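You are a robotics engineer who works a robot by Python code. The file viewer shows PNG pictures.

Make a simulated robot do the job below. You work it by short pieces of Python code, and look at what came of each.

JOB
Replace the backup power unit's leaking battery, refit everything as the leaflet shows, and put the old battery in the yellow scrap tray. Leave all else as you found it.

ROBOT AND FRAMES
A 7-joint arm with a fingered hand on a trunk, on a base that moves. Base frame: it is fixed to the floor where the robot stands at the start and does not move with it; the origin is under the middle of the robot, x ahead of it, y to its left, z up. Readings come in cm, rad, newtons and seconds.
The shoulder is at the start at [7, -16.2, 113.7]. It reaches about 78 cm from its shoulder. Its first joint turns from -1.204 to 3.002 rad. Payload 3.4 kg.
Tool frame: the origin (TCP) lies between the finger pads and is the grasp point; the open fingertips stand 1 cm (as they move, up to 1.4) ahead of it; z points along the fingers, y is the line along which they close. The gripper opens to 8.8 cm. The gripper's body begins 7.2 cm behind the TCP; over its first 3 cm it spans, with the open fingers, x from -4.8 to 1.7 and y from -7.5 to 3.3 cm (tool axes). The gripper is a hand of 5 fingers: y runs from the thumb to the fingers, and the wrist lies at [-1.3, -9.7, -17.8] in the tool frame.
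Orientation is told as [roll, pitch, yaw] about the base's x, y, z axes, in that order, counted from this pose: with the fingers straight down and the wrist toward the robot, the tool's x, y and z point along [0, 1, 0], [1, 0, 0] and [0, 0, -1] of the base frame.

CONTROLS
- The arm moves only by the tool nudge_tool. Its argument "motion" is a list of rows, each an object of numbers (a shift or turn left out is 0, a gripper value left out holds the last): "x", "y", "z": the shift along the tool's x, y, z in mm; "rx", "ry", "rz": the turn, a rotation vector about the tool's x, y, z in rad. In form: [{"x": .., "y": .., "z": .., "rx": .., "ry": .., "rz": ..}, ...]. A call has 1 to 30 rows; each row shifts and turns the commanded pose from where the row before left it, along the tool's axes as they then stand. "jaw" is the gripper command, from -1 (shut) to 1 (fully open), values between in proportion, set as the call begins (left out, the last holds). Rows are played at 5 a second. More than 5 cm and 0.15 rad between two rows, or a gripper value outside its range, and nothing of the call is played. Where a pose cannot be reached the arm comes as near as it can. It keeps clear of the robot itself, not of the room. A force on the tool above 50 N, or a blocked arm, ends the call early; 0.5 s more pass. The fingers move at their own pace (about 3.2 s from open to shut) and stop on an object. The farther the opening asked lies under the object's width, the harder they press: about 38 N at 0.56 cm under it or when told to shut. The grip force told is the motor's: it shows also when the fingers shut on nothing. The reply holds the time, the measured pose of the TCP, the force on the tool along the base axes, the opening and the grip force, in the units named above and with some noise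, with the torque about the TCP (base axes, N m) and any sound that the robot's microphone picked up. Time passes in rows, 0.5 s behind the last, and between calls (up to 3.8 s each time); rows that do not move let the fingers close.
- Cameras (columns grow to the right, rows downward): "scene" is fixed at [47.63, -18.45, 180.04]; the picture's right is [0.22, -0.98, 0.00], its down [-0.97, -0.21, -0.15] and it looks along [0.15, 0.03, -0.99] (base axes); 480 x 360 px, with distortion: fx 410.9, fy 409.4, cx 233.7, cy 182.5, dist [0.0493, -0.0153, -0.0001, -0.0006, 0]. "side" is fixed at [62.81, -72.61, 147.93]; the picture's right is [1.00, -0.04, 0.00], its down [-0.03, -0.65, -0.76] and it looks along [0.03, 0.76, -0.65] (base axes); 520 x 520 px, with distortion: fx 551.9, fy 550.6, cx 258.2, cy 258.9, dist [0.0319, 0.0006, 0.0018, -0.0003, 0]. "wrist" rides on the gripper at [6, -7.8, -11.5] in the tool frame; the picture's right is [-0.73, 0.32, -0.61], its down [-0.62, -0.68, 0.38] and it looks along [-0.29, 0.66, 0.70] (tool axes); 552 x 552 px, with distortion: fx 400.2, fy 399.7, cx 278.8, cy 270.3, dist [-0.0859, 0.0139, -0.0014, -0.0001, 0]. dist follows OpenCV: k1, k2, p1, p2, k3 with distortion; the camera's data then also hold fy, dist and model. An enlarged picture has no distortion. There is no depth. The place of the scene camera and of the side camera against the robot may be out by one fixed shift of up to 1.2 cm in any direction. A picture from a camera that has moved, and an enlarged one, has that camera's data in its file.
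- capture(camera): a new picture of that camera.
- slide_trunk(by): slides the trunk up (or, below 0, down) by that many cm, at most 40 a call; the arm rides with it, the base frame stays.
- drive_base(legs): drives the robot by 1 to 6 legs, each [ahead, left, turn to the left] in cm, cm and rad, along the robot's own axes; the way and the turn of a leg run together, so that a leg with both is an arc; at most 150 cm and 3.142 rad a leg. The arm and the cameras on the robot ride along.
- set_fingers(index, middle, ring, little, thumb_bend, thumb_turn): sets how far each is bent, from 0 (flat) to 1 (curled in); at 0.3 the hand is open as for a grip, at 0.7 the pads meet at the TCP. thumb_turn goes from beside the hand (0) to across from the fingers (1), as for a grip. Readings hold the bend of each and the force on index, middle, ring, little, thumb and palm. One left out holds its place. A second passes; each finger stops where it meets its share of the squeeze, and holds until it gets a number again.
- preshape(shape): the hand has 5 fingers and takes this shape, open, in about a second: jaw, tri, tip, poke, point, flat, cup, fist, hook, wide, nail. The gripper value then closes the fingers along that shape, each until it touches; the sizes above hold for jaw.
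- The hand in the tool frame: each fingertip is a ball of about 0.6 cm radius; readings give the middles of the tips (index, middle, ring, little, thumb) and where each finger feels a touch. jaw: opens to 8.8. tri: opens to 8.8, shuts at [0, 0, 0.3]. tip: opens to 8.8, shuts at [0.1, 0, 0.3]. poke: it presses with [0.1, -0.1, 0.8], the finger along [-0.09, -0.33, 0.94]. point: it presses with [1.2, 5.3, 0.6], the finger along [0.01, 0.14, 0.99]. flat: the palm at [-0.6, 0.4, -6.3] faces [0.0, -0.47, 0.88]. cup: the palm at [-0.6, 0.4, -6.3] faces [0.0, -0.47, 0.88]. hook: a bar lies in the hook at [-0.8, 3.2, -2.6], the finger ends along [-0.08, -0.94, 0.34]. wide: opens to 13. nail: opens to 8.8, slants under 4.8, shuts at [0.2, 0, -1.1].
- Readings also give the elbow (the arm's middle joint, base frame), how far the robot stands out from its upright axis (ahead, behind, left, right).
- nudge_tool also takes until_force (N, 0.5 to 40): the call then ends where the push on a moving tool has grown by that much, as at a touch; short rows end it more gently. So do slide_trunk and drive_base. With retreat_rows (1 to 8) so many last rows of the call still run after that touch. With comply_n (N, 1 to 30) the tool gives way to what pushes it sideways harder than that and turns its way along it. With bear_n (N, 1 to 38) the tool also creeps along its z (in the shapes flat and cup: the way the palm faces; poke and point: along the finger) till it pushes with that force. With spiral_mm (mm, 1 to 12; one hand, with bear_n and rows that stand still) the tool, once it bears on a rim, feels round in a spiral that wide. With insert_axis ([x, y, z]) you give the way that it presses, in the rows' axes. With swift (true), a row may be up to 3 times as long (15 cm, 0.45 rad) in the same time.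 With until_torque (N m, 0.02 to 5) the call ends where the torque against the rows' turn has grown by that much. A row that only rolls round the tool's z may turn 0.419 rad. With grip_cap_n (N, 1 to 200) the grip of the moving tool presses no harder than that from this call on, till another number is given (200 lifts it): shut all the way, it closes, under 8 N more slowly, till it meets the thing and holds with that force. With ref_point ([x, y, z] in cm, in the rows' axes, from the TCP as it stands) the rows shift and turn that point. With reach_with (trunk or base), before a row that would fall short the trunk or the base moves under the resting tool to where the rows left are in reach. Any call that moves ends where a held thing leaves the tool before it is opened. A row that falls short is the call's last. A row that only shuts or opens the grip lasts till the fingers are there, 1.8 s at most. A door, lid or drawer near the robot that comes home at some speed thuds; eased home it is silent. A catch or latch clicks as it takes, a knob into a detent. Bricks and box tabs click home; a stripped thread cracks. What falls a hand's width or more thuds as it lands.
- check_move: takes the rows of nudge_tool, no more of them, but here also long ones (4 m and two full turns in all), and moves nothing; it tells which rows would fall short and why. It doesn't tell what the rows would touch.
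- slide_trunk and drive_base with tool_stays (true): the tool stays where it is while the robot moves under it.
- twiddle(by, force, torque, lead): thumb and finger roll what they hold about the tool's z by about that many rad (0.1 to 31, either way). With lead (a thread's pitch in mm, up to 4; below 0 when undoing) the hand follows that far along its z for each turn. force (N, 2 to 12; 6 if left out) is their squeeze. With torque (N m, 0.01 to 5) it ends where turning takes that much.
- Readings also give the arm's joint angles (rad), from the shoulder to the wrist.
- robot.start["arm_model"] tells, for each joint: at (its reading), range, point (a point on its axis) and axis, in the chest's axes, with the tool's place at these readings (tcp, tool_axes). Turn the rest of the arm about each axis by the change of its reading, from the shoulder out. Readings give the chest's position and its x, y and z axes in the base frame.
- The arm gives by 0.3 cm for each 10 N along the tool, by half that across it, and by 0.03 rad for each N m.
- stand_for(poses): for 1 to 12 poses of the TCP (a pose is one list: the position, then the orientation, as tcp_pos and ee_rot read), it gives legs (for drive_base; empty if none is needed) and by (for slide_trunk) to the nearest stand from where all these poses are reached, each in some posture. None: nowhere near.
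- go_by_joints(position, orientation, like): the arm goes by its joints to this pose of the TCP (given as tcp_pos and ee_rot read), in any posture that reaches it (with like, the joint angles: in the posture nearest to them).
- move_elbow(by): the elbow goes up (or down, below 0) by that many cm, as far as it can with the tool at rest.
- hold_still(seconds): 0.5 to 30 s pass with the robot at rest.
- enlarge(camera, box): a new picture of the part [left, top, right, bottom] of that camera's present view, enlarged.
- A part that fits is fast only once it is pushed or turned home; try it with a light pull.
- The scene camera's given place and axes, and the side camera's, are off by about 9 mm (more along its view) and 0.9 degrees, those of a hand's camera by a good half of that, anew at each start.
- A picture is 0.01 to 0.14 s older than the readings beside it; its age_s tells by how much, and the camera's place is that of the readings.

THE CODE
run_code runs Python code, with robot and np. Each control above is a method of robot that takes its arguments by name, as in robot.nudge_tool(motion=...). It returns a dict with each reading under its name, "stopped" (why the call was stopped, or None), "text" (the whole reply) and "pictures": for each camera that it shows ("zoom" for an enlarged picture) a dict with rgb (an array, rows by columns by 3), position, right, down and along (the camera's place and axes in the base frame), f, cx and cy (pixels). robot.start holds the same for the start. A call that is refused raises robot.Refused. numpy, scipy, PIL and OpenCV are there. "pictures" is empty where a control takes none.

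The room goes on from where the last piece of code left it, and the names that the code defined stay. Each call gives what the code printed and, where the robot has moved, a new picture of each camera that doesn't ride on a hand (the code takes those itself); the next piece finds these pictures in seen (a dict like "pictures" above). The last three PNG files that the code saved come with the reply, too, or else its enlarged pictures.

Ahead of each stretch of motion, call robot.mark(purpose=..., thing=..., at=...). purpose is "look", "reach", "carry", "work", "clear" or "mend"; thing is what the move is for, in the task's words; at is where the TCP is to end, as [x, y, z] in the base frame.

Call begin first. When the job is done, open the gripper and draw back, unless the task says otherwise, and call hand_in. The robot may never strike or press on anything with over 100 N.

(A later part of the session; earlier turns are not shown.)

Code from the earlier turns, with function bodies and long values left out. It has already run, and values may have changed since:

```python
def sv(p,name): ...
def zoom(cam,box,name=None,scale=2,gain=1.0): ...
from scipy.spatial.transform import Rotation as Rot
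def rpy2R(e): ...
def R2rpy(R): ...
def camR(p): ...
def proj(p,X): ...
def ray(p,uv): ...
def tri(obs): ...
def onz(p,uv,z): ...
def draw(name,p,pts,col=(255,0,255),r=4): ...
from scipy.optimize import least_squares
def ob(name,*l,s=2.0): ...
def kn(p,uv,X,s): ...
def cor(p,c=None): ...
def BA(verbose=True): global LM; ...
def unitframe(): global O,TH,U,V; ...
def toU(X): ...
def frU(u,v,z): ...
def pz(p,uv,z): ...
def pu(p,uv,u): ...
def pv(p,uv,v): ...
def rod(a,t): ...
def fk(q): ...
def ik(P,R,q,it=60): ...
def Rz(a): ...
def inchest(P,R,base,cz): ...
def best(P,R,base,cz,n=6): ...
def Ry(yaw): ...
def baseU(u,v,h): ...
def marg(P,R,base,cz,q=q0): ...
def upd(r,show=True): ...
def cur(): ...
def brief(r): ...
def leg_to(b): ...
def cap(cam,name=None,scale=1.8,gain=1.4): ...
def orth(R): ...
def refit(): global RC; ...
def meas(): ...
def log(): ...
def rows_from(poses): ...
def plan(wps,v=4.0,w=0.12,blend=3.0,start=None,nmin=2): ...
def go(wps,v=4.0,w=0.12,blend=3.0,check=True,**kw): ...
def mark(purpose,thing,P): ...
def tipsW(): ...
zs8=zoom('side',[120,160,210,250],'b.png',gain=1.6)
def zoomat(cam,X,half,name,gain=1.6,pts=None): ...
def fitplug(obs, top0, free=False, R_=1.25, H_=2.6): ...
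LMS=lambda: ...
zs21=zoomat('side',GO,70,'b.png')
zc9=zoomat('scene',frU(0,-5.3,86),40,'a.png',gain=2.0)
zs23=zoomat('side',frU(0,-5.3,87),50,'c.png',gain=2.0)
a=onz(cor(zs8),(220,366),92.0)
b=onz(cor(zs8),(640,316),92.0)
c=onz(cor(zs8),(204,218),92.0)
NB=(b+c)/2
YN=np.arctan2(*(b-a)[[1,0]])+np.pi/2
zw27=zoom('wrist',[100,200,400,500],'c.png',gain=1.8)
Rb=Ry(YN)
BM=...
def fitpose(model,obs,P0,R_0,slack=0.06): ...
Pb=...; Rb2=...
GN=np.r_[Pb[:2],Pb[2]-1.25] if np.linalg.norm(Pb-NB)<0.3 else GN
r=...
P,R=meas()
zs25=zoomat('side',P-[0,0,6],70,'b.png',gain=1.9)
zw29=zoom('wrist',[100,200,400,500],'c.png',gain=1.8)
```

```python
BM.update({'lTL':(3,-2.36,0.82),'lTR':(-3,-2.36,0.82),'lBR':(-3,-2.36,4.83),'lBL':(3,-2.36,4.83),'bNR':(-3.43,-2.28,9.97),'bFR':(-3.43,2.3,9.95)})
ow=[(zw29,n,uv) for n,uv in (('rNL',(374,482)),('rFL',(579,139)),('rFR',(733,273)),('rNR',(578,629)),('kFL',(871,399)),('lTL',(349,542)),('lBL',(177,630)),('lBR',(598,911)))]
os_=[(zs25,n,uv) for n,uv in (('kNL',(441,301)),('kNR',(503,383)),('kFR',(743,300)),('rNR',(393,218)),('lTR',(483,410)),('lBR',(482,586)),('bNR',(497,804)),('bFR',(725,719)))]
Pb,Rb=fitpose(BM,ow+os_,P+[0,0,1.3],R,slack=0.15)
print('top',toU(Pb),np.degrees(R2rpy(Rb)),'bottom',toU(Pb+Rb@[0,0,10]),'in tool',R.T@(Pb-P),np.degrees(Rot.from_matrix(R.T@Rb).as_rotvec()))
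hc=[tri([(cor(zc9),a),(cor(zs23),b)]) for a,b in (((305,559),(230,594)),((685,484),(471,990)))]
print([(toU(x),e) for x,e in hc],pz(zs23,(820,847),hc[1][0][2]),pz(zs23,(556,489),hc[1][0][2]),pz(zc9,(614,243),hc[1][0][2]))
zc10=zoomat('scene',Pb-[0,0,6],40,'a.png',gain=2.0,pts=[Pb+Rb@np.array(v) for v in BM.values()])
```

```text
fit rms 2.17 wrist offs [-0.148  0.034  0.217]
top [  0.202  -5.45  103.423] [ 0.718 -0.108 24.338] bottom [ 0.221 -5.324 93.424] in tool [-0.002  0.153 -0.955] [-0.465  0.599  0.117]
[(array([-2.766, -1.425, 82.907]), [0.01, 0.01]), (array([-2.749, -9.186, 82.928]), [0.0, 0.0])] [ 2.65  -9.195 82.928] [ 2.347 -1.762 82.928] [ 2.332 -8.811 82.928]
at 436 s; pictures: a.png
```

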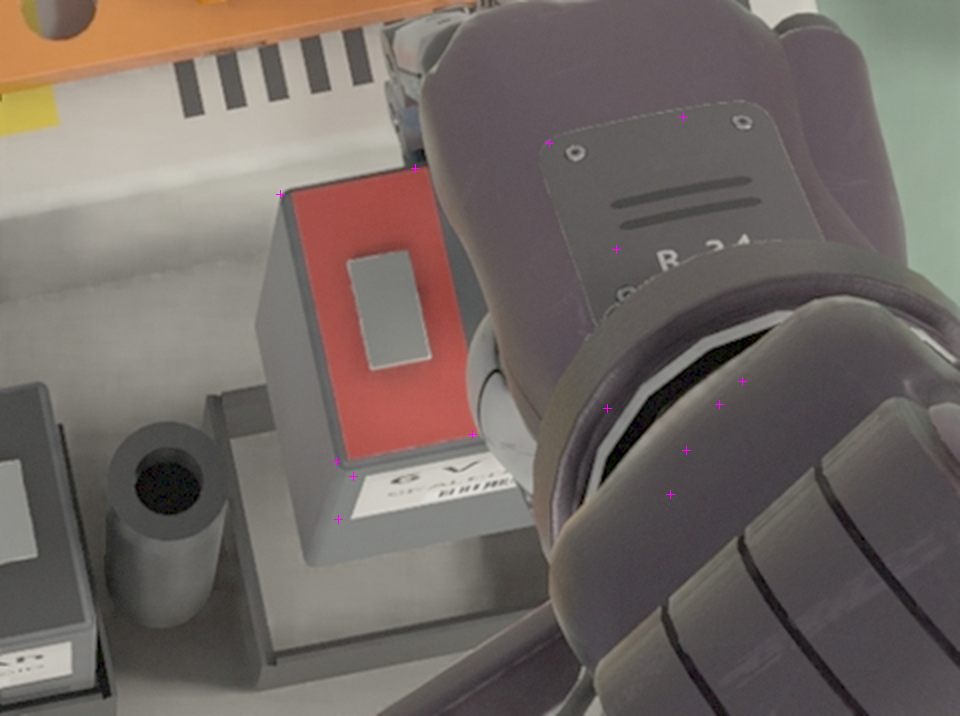

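```python
oc=[(zc10,n,uv) for n,uv in (('rFL',(291,193)),('rFR',(428,167)),('rNL',(348,459)),('lTL',(363,475)),('lBL',(351,519)))]
Pb,Rb=fitpose(BM,ow+os_[:6]+oc,P+[0,0,1.3],R,slack=0.15)
print('top',toU(Pb),np.degrees(R2rpy(Rb)),'bottom',toU(Pb+Rb@[0,0,10]),'in tool',R.T@(Pb-P),np.degrees(Rot.from_matrix(R.T@Rb).as_rotvec()))
def tool_for(Pobj,Robj,Pgoal,Rgoal):
    P,R=meas(); D=Rgoal@Robj.T; return Pgoal+D@(P-Pobj),R2rpy(D@R)
tp,te=tool_for(Pb,Rb,frU(-0.02,-5.31,97.4),Ry(TH)); print(toU(tp),np.degrees(te))
if np.linalg.norm((tp-P)[:2])<0.7 and np.abs(te[:2]).max()<0.03:
    r=go([(tp+[0,0,4],te),(tp,te)],v=1.3)
P,R=meas()
zs26=zoomat('side',P-[0,0,5],60,'b.png',gain=1.9)
zw30=zoom('wrist',[100,200,400,500],'c.png',gain=1.8)
zc11=zoomat('scene',P-[0,0,5],40,'a.png',gain=2.0)
```

```text
fit rms 2.06 wrist offs [-0.16   0.206  0.056]
top [  0.142  -5.613 103.583] [ 0.659 -0.045 24.195] bottom [ 0.15  -5.498 93.583] in tool [-0.165  0.091 -1.115] [-0.404  0.54   0.261]
[-0.119 -5.156 96.285] [-0.539  0.405 24.396]
t 438.4 U [-0.132 -5.105 96.36 ] rpy [-0.23  0.57 24.06] F [-0.1, -0.6, -8.0] T [0.0, 0.02, 0.0] w 3.59 g 24.9 [11.1, 12.5, 0.1, 0.0, 23.6, 0.0] stop None ['touch: [[0.72, 2.44, 0.36], [-0.74, 2.54, 0.25], -, -, [-0.01, -2.19, 0.32]]', "joints allow a turn about the tool's z of: [1.571, -1.571]"]
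   cam-based U [-0.249 -5.34  96.407] rpy [-0.17  0.6  23.99] q [1.717, 1.365, -1.943, 1.873, 1.094, -0.829, 0.752]
at 438 s; pictures: scene, side, b.png, c.png, a.png
```

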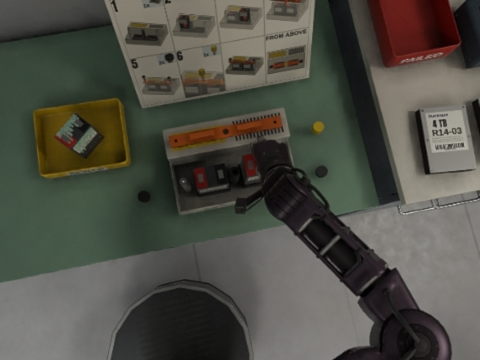

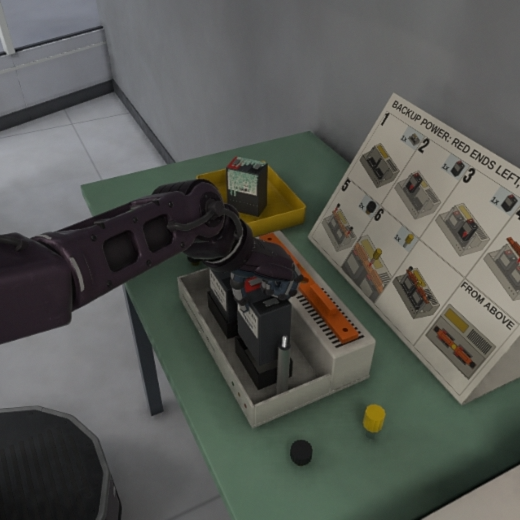

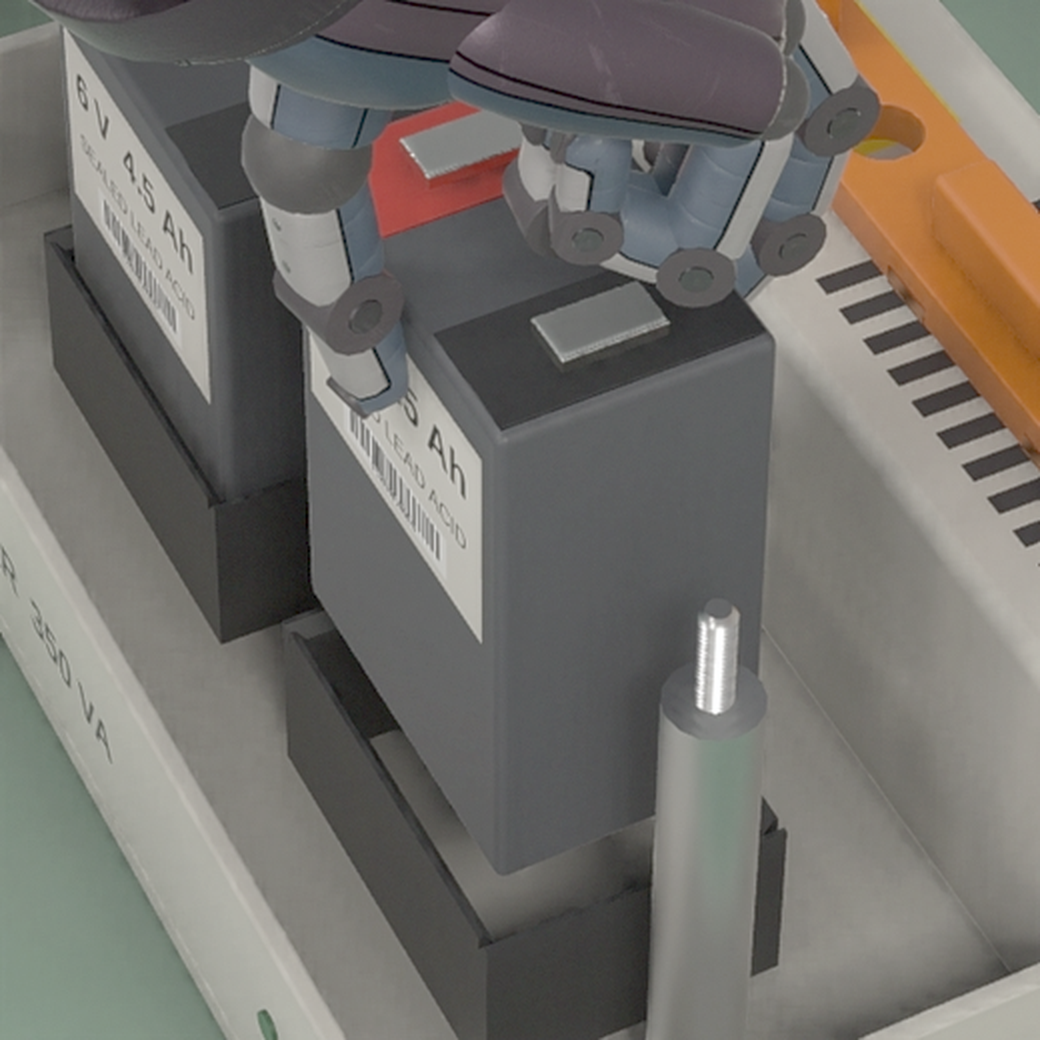

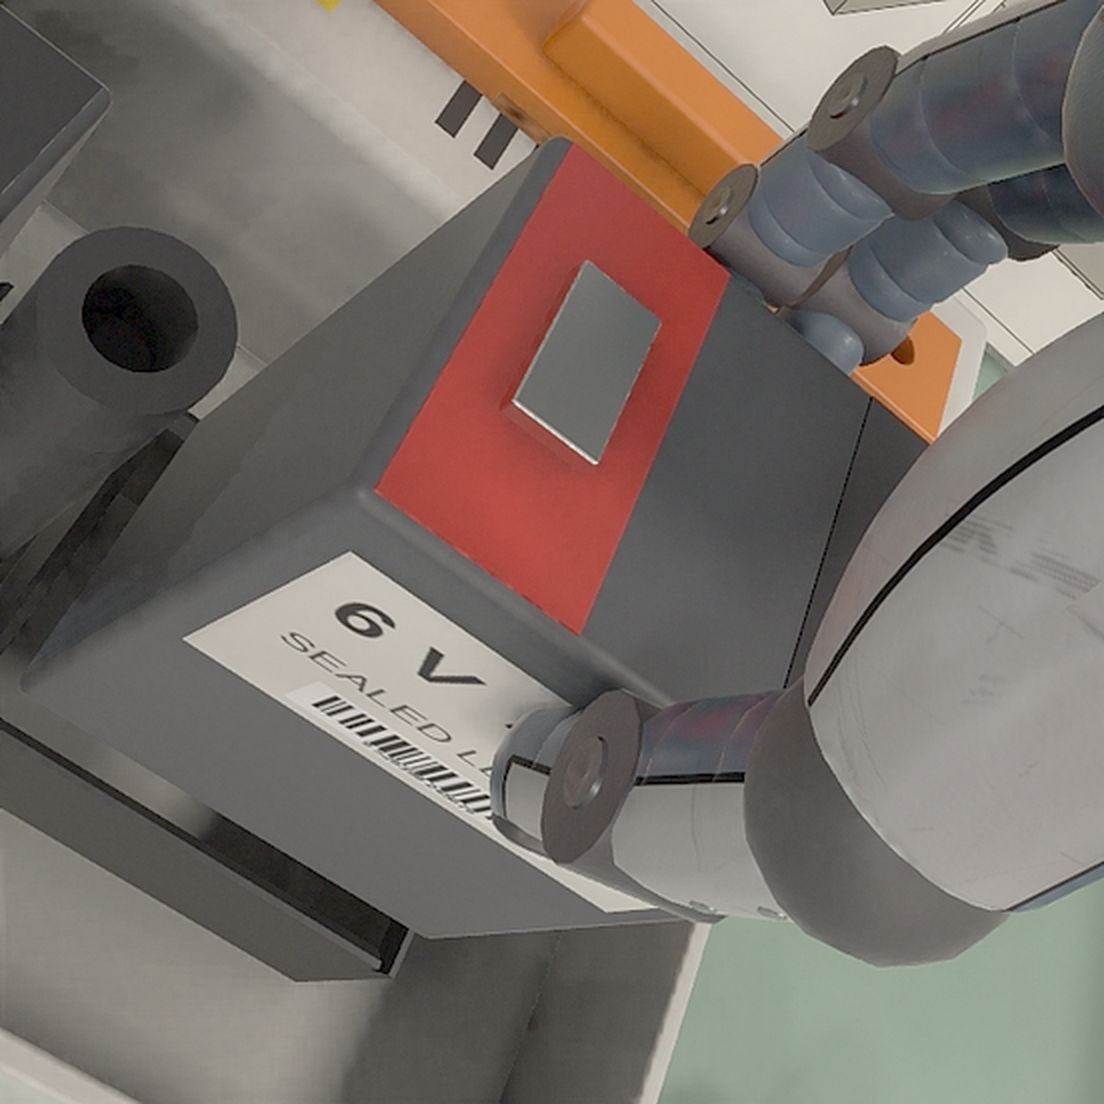

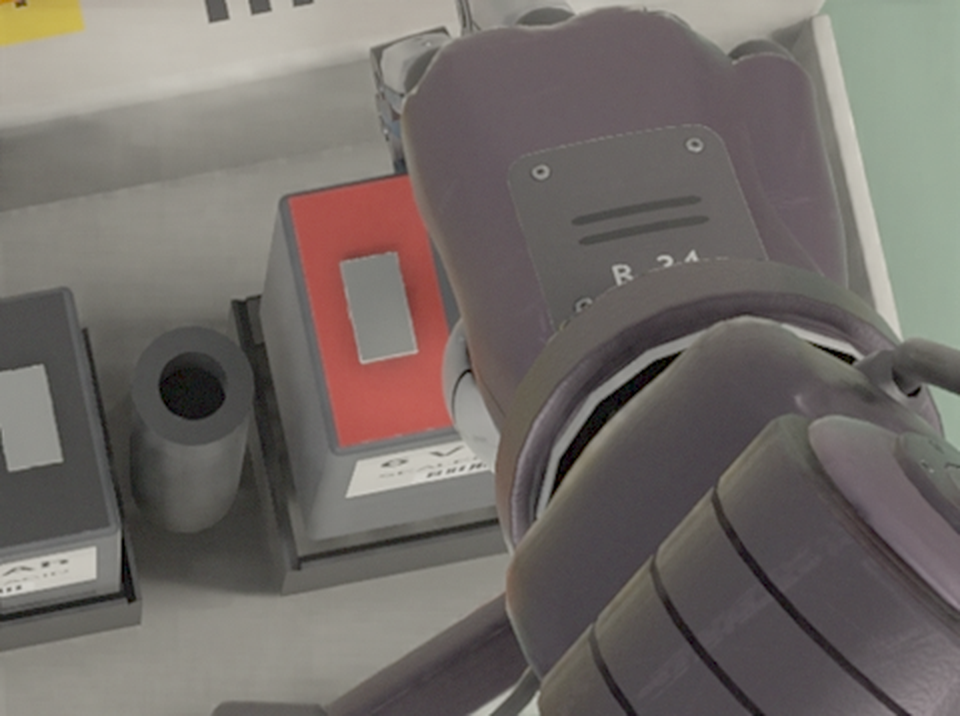

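```python
ow=[(zw30,n,uv) for n,uv in (('rNL',(373,490)),('rFL',(575,143)),('rFR',(730,275)),('rNR',(580,634)),('kFL',(871,398)),('lTL',(351,550)),('lBL',(183,640)),('lBR',(610,913)))]
os_=[(zs26,n,uv) for n,uv in (('kNL',(434,336)),('kNR',(503,431)),('kFR',(767,337)),('lTR',(482,459)),('lBR',(481,642)))]
oc=[(zc11,n,uv) for n,uv in (('rFL',(287,198)),('rNL',(340,446)),('lTL',(356,461)),('lBL',(345,498)))]
for ob_ in (ow+os_+oc,os_+oc):
    Pb,Rb=fitpose(BM,ob_,P+[0,0,1.3],R,slack=0.15)
    print('top',toU(Pb),np.degrees(R2rpy(Rb)),'bottom',toU(Pb+Rb@[0,0,10]))
zb_=Pb[2]-9.95
print(pz(zs26,(503,874),zb_),pz(zs26,(312,590),zb_),pz(zc11,(313,541),zb_))
print('old, same method',pz(zs21,(487,793),97.45+1.2-9.95),pz(zs21,(327,548),97.45+1.2-9.95))
```

```text
fit rms 1.46 wrist offs [-0.122 -0.021  0.18 ]
top [-0.077 -5.305 97.381] [-0.296  0.291 24.476] bottom [-0.128 -5.357 87.382]
fit rms 1.05 wrist offs [0. 0. 0.]
top [-0.079 -5.319 97.418] [ 0.416  0.327 24.403] bottom [-0.136 -5.246 87.418]
[-2.247 -8.694 87.468] [-2.426 -1.932 87.468] [-2.442 -1.937 87.468]
old, same method [-2.291 -8.613 88.7  ] [-2.362 -1.85  88.7  ]
at 438 s; pictures: none, as the robot has not moved
```

```python
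r=brief(robot.nudge_tool(motion=[{'z':2,'y':0.5},{'z':3,'y':0.4}]+[{'z':3}]*12+[{'z':1.2}]*9,until_force=13)); log()
P,R=meas()
zs27=zoomat('side',frU(0,-5.3,91),60,'b.png',gain=1.9,pts=[LM[n] for n in ('RredNL','RredNR','RredFL')]+[frU(-2.2,-8.6,92.81),frU(2.2,-8.6,92.81),frU(-2.2,-6.4,92.81)])
zw31=zoom('wrist',[100,200,400,500],'c.png',gain=1.8); draw('c.png',cor(zw31),LMS())
```

```text
t 443.2 U [-0.206 -5.05  91.71 ] rpy [-0.63  0.52 24.01] F [0.0, 0.8, 2.8] T [-0.03, 0.07, -0.04] w 3.55 g 25.2 [11.8, 12.5, 0.0, 0.1, 24.5, 0.1] stop None ['touch: [[0.7, 2.51, 0.28], [-0.83, 2.48, 0.33], -, -, [0.02, -2.13, 0.34]]', "joints allow a turn about the tool's z of: [1.92, -0.175]"]
   cam-based U [-0.106 -5.39  91.623] rpy [-0.58  0.51 23.98] q [1.59, 1.321, -1.967, 1.819, 0.969, -0.712, 0.852]
at 443 s; pictures: scene, side, b.png, c.png
```

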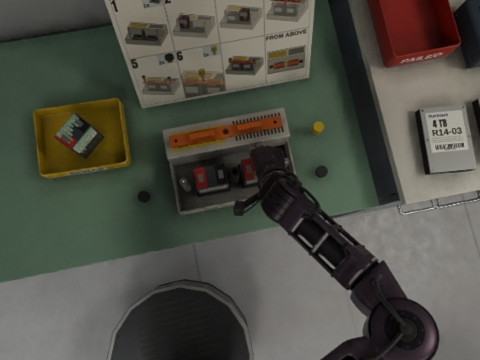

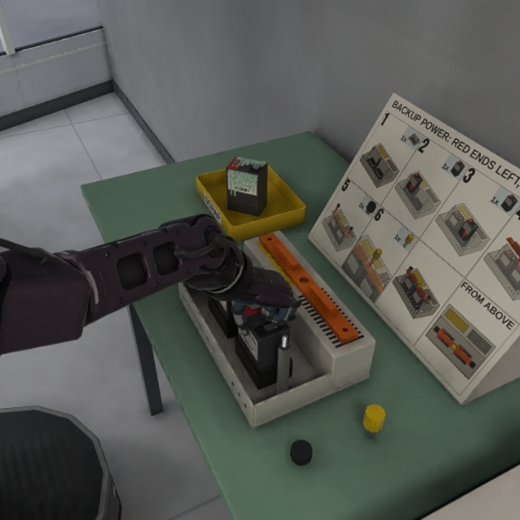

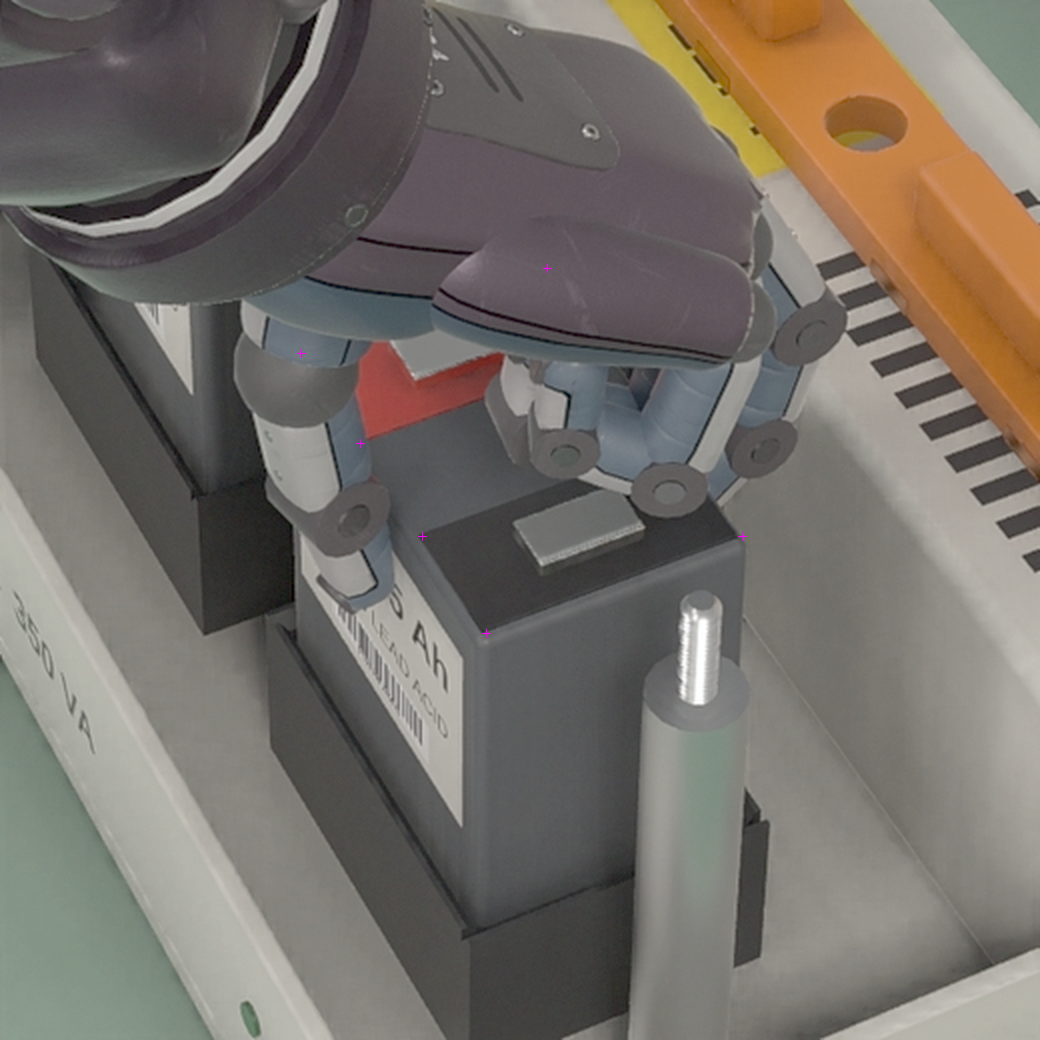

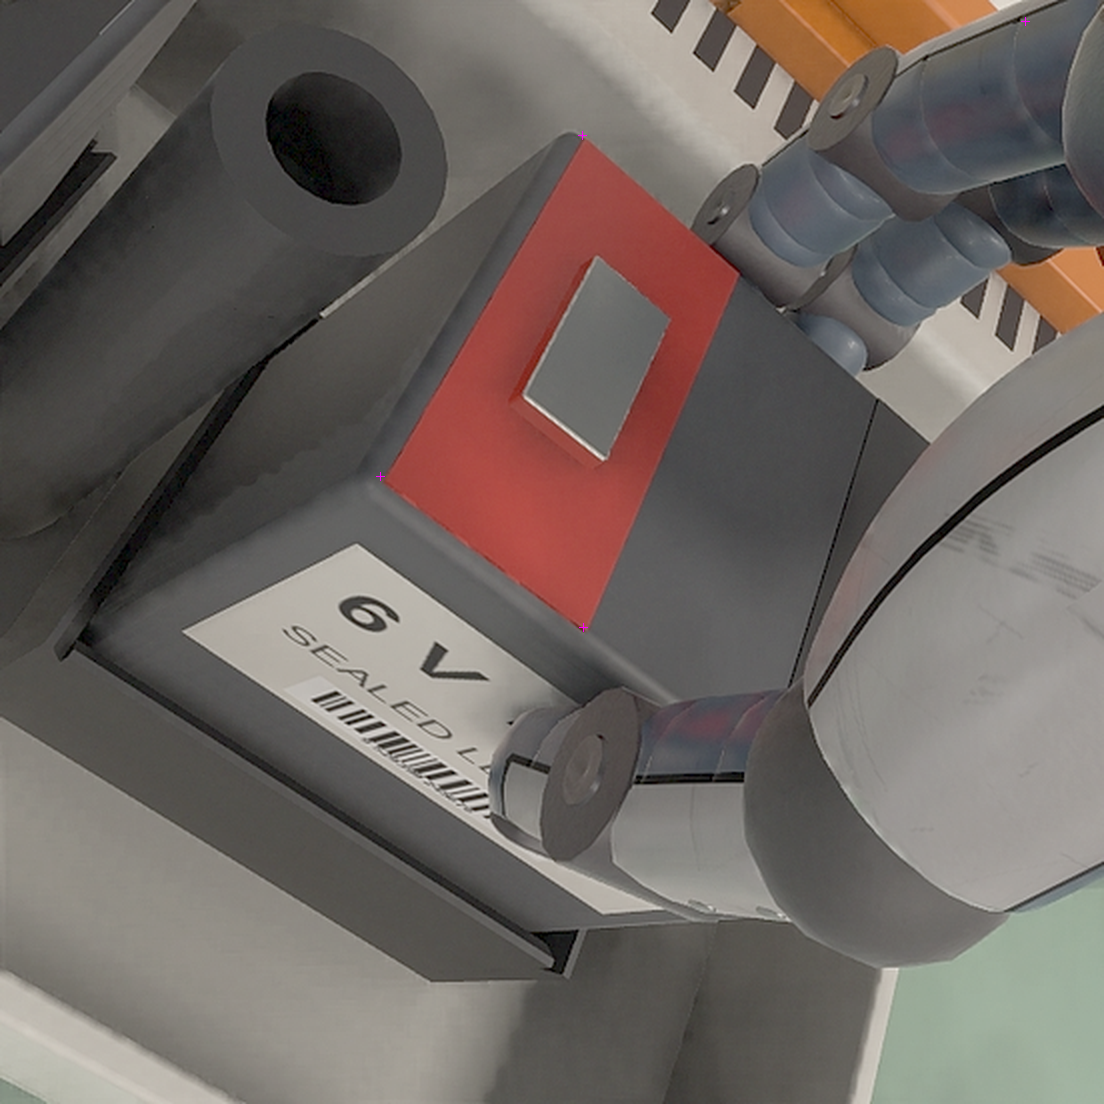

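```python
P,R=meas()
mark('clear','new battery',P+[0,0,5])
r=brief(robot.nudge_tool(motion=[{'z':-0.5},{},{},{}],jaw=0.45)); log()
BH=onz(cor(zs27),(866,123),91.23); print(toU(BH), pz(zw29,(266,106),91.23))
GB=np.r_[BH[:2],91.35]
if r['grip_force']<1:
    mark('reach','orange bar',GB)
    r=go([(P+[0,0,5.5],TH),(np.r_[GB[:2],97.2],TH),(GB+[0,0,2.6],TH)],blend=2.5,v=2.5,grip_cap_n=12)
zw32=zoom('wrist',[150,220,390,460],'c.png',gain=1.8); draw('c.png',cor(zw32),[BH])
zs28=zoomat('side',frU(4,-4,91),75,'b.png',gain=1.9,pts=[LM[n] for n in ('RredNL','RredNR','RredFL')]+[frU(-2.2,-8.6,92.81),frU(2.2,-8.6,92.81),frU(-2.2,-6.4,92.81)])
```

```text
t 447.2 U [-0.196 -5.175 91.16 ] rpy [-0.63  0.63 24.01] F [0.4, -0.4, -1.0] T [-0.02, -0.03, -0.01] w 6.47 g 0.1 [0.0, 0.0, 0.1, 0.0, 0.0, 0.0] stop None ['mean force: [0.2, 0.02, -0.11]', "joints allow a turn about the tool's z of: [1.92, -0.175]"]
   cam-based U [-0.148 -5.317 91.193] rpy [-0.64  0.55 24.13] q [1.578, 1.316, -1.965, 1.813, 0.96, -0.705, 0.857]
[ 9.568  0.181 91.23 ] [ 9.527  0.35  91.23 ]
t 449.8 U [ 9.549  0.31  94.15 ] rpy [-0.11  0.06 24.12] F [-0.9, -0.2, -0.1] T [-0.01, 0.05, 0.0] w 6.47 g 0.1 [0.0, 0.0, 0.1, 0.0, 0.0, 0.1] stop None ["joints allow a turn about the tool's z of: [1.745, -1.222]"]
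   cam-based U [ 9.736  0.149 93.943] rpy [-0.14 -0.06 24.18] q [1.602, 0.99, -1.901, 1.499, 1.138, -0.75, 0.798]
at 450 s; pictures: scene, side, c.png, b.png
```

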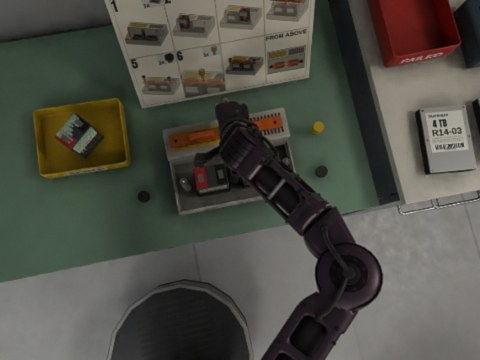

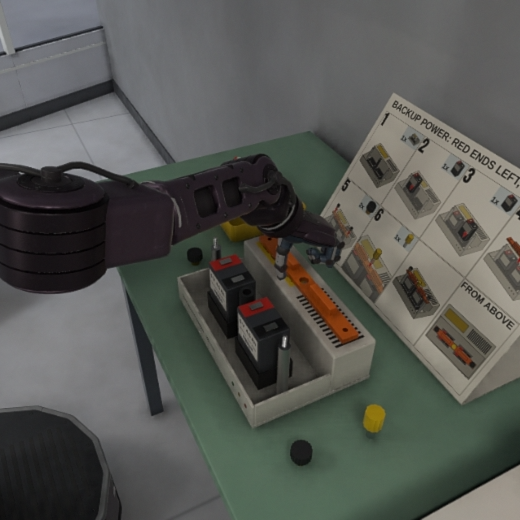

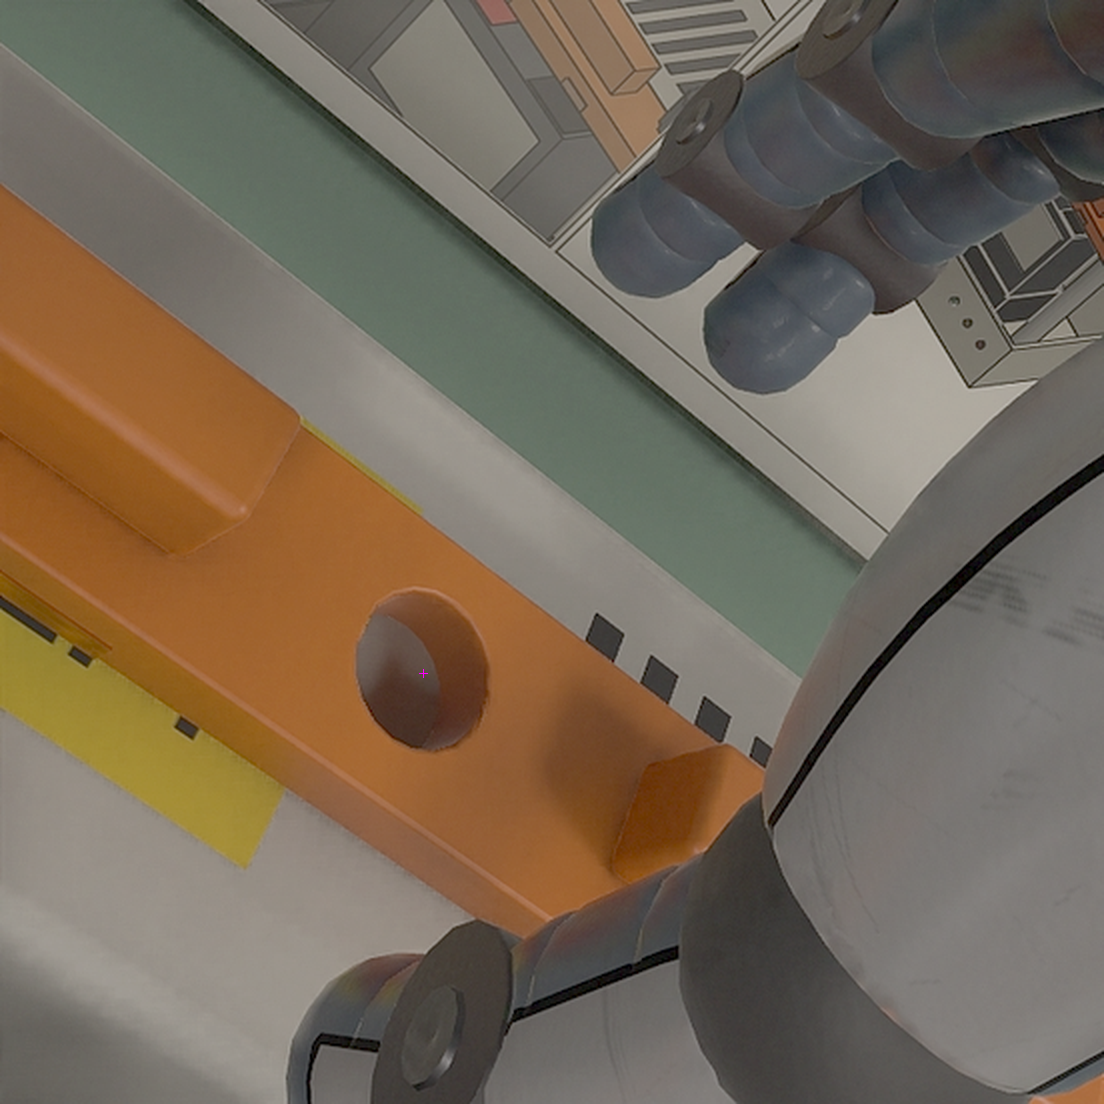

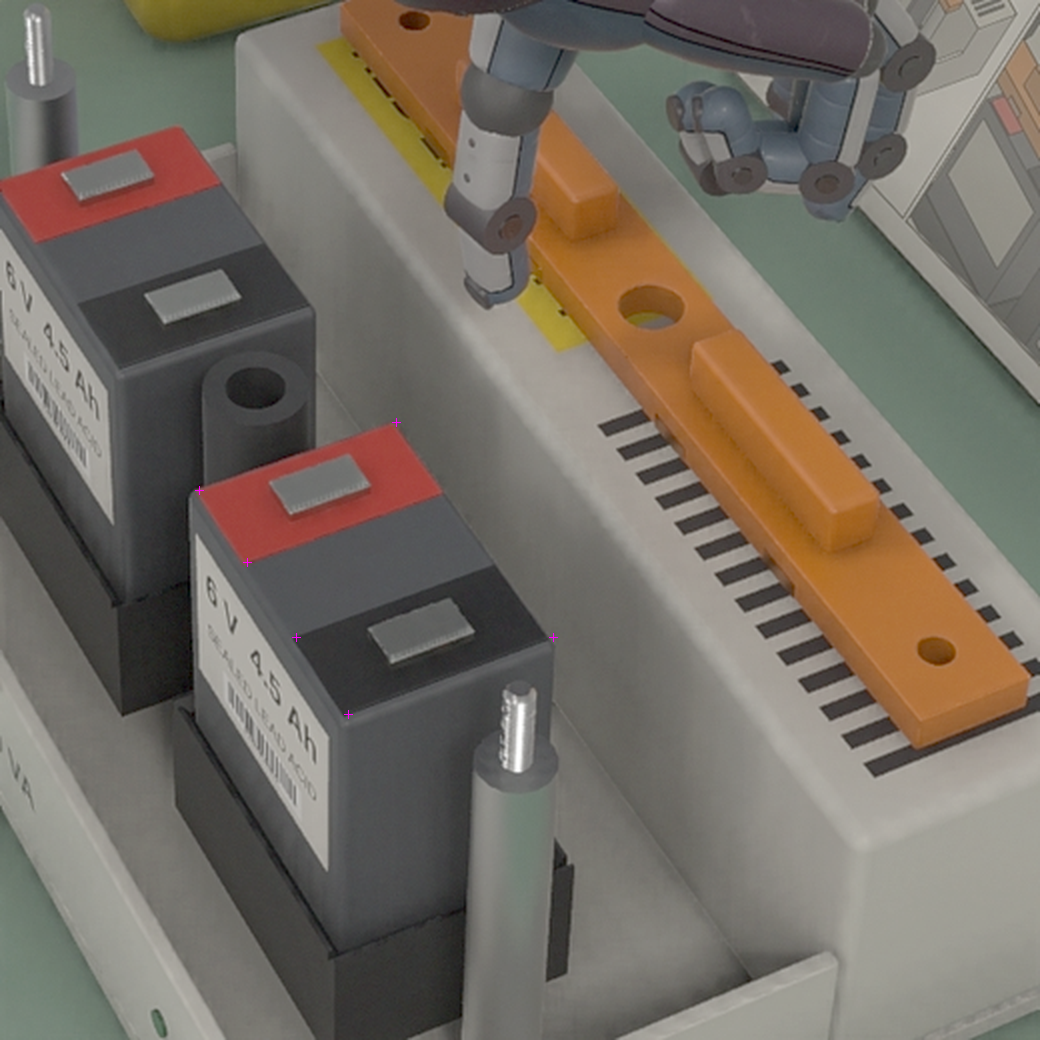

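```python
hL,hC,hR=[onz(cor(zs28),uv,91.23) for uv in ((415,20),(651,306),(936,651))]; d=hL-hR; YB=np.arctan2(d[1],d[0])-np.pi/2
print(toU(hL),toU(hC),toU(hR),np.degrees(YB))
GB=np.r_[hC[:2],91.35]+0.03*V
rows=plan([(GB+[0,0,0.4],YB)],v=0.8)+[{'z':0.8}]*8
r=brief(robot.nudge_tool(motion=rows,jaw=-0.15,until_force=2.0)); log(); print(r['fingertips'])
r=brief(robot.nudge_tool(motion=[{}],jaw=-1)); log(); print(r['fingertips'])
zw33=zoom('wrist',[150,220,390,460],'c.png',gain=1.8)
zs29=zoomat('side',GB,43,'b.png')
```

```text
[ 9.6   11.396 91.23 ] [ 9.567  0.202 91.23 ] [  9.539 -11.02   91.23 ] 23.98242290054858
t 453.2 U [ 9.601  0.571 91.4  ] rpy [-0.11 -0.06 24.12] F [-0.2, 0.0, -0.5] T [0.0, 0.02, -0.01] w 3.77 g 0.0 [0.0, 0.1, 0.1, 0.0, 0.0, 0.0] stop stopped in row 14: the force on the tool changed by as much as was asked; the commanded pose now lies on the row's line, as far along as the tool got ["joints allow a turn about the tool's z of: [1.745, -0.175]", "stopped in row 14: the force on the tool changed by as much as was asked; the commanded pose now lies on the row's line, as far along as the tool got"]
   cam-based U [ 9.466  0.229 91.543] rpy [-0.15  0.02 24.07] q [1.539, 0.976, -1.899, 1.48, 1.082, -0.707, 0.84]
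[[0.67, 2.3, 0.25], [-0.69, 2.53, 0.29], [-2.04, -0.58, -4.53], [-3.07, -0.7, -5.21], [-0.07, -2.63, 0.21]]
t 454.7 U [ 9.335  0.493 91.51 ] rpy [-0.11  0.06 24.12] F [-0.1, 0.1, 2.0] T [-0.03, -0.01, 0.02] w 2.08 g 12.1 [5.6, 6.4, 0.0, 0.1, 13.9, 0.0] stop None ['mean force: [-0.06, 0.04, 1.62]', 'touch: [[0.69, 1.25, 0.35], [-0.82, 1.19, 0.29], -, -, [0.05, -1.5, 0.42]]', "joints allow a turn about the tool's z of: [1.745, -0.175]"]
   cam-based U [ 9.562  0.242 91.237] rpy [-0.12 -0.04 24.18] q [1.538, 0.977, -1.899, 1.478, 1.086, -0.705, 0.834]
[[0.69, 1.6, 0.36], [-0.82, 1.55, 0.24], [-2.11, -0.59, -4.98], [-2.98, -0.69, -5.46], [-0.04, -1.81, 0.19]]
at 455 s; pictures: scene, side, c.png, b.png
```

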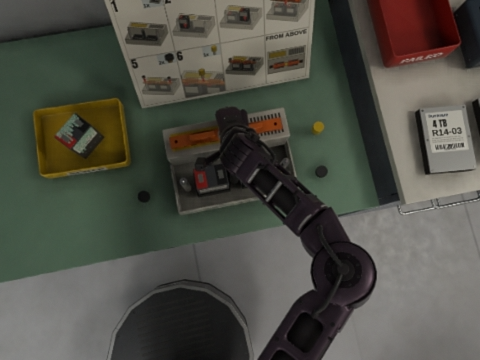

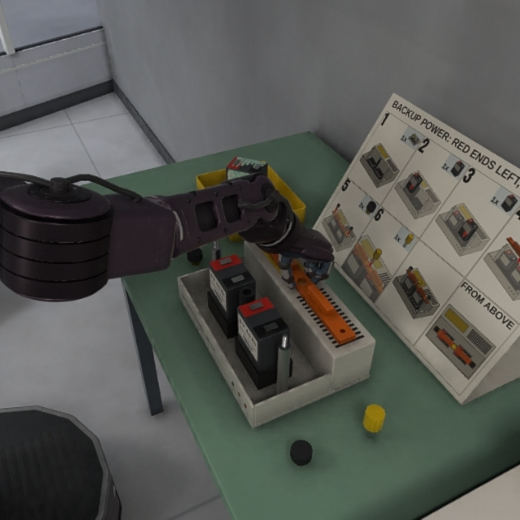

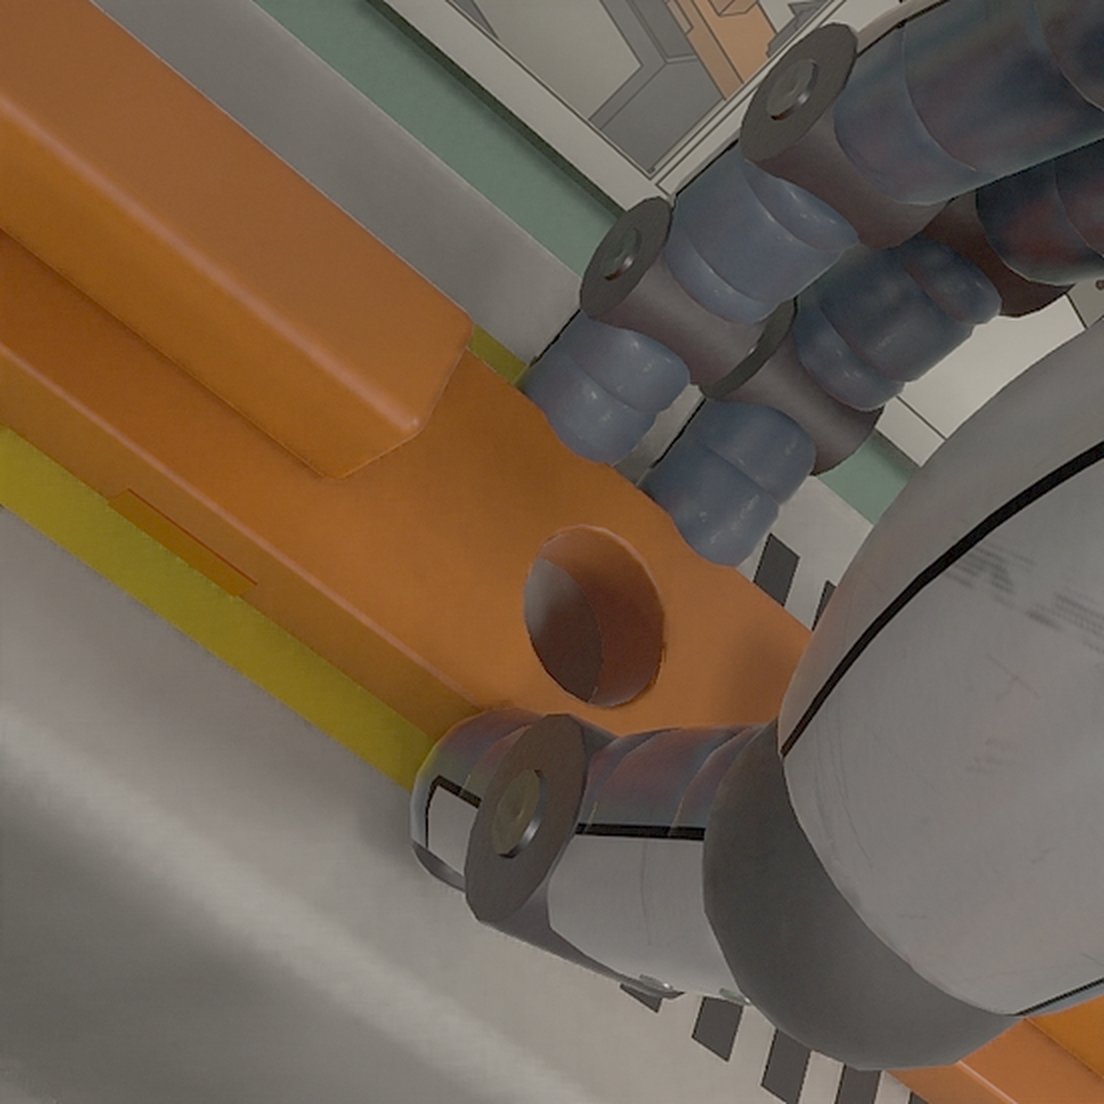

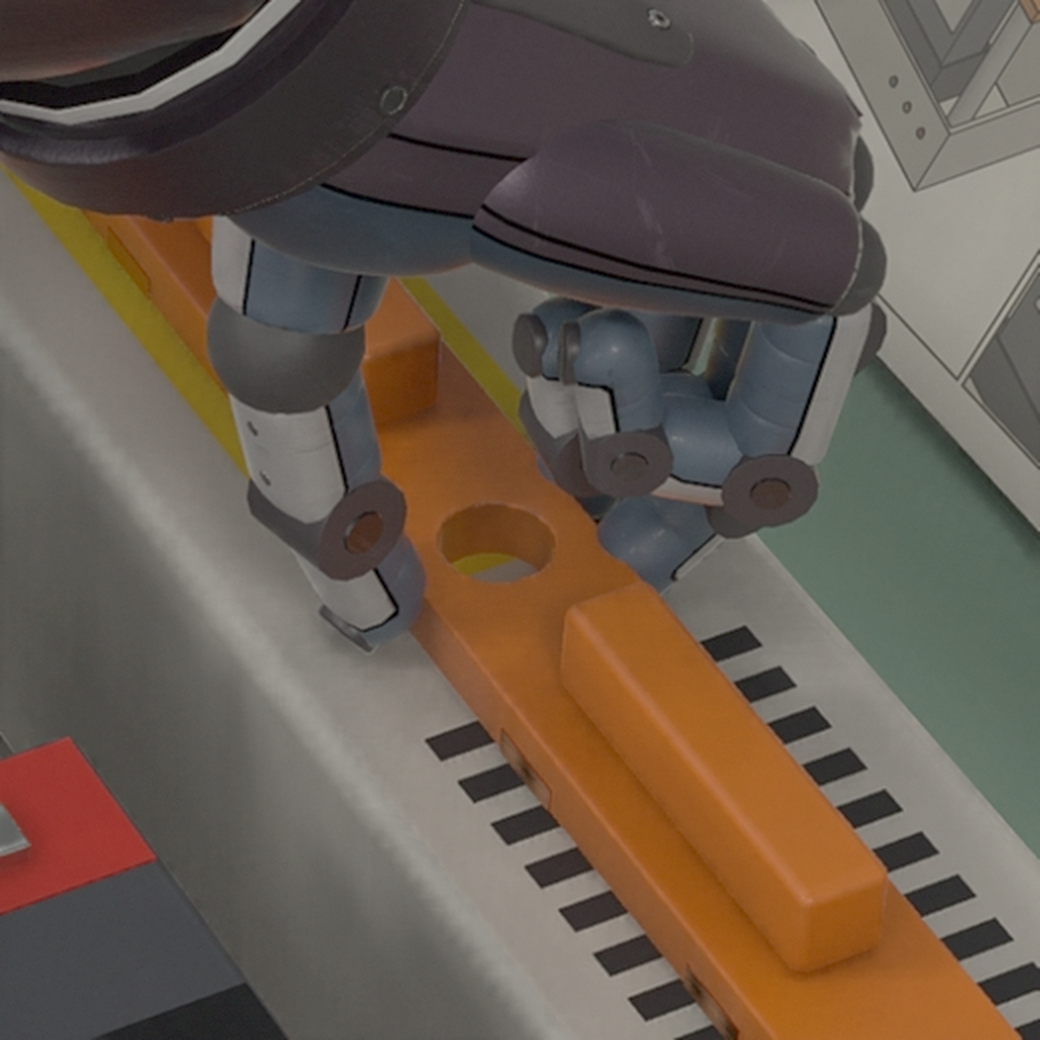

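```python
P,R=meas()
mark('carry','orange bar',frU(0,0,94.1))
r=go([(np.r_[P[:2],98],TH),(frU(0.05,0,98),TH),(frU(0.05,0,96.7),TH)],blend=2.5,v=2.0); print(r['fingertips'])
def barpics():
    global pS,pCL,pCR
    pS=zoomat('side',frU(0,-6,95.5),50,'a.png'); pCL=zoomat('scene',frU(0,9,96),40,'b.png'); pCR=zoomat('scene',frU(0,-9,96),40,'c.png')
barpics()
```

```text
t 457.3 U [-0.256  0.046 96.87 ] rpy [ 0.4   0.06 24.12] F [-0.8, 0.0, -0.6] T [0.0, 0.0, 0.01] w 1.93 g 11.9 [5.4, 6.5, 0.1, 0.0, 11.8, 0.0] stop None ['touch: [[0.63, 1.2, 0.32], [-0.76, 1.21, 0.33], -, -, [-0.14, -1.36, 0.3]]', "joints allow a turn about the tool's z of: [1.571, -1.745]"]
   cam-based U [-0.022 -0.005 96.737] rpy [ 0.36 -0.03 24.06] q [1.651, 1.286, -1.862, 1.976, 0.983, -0.92, 0.955]
[[0.69, 1.6, 0.36], [-0.89, 1.58, 0.3], [-2.12, -0.4, -5.47], [-3.12, -0.56, -5.92], [-0.09, -1.77, 0.35]]
at 457 s; pictures: scene, side, a.png, b.png, c.png
```

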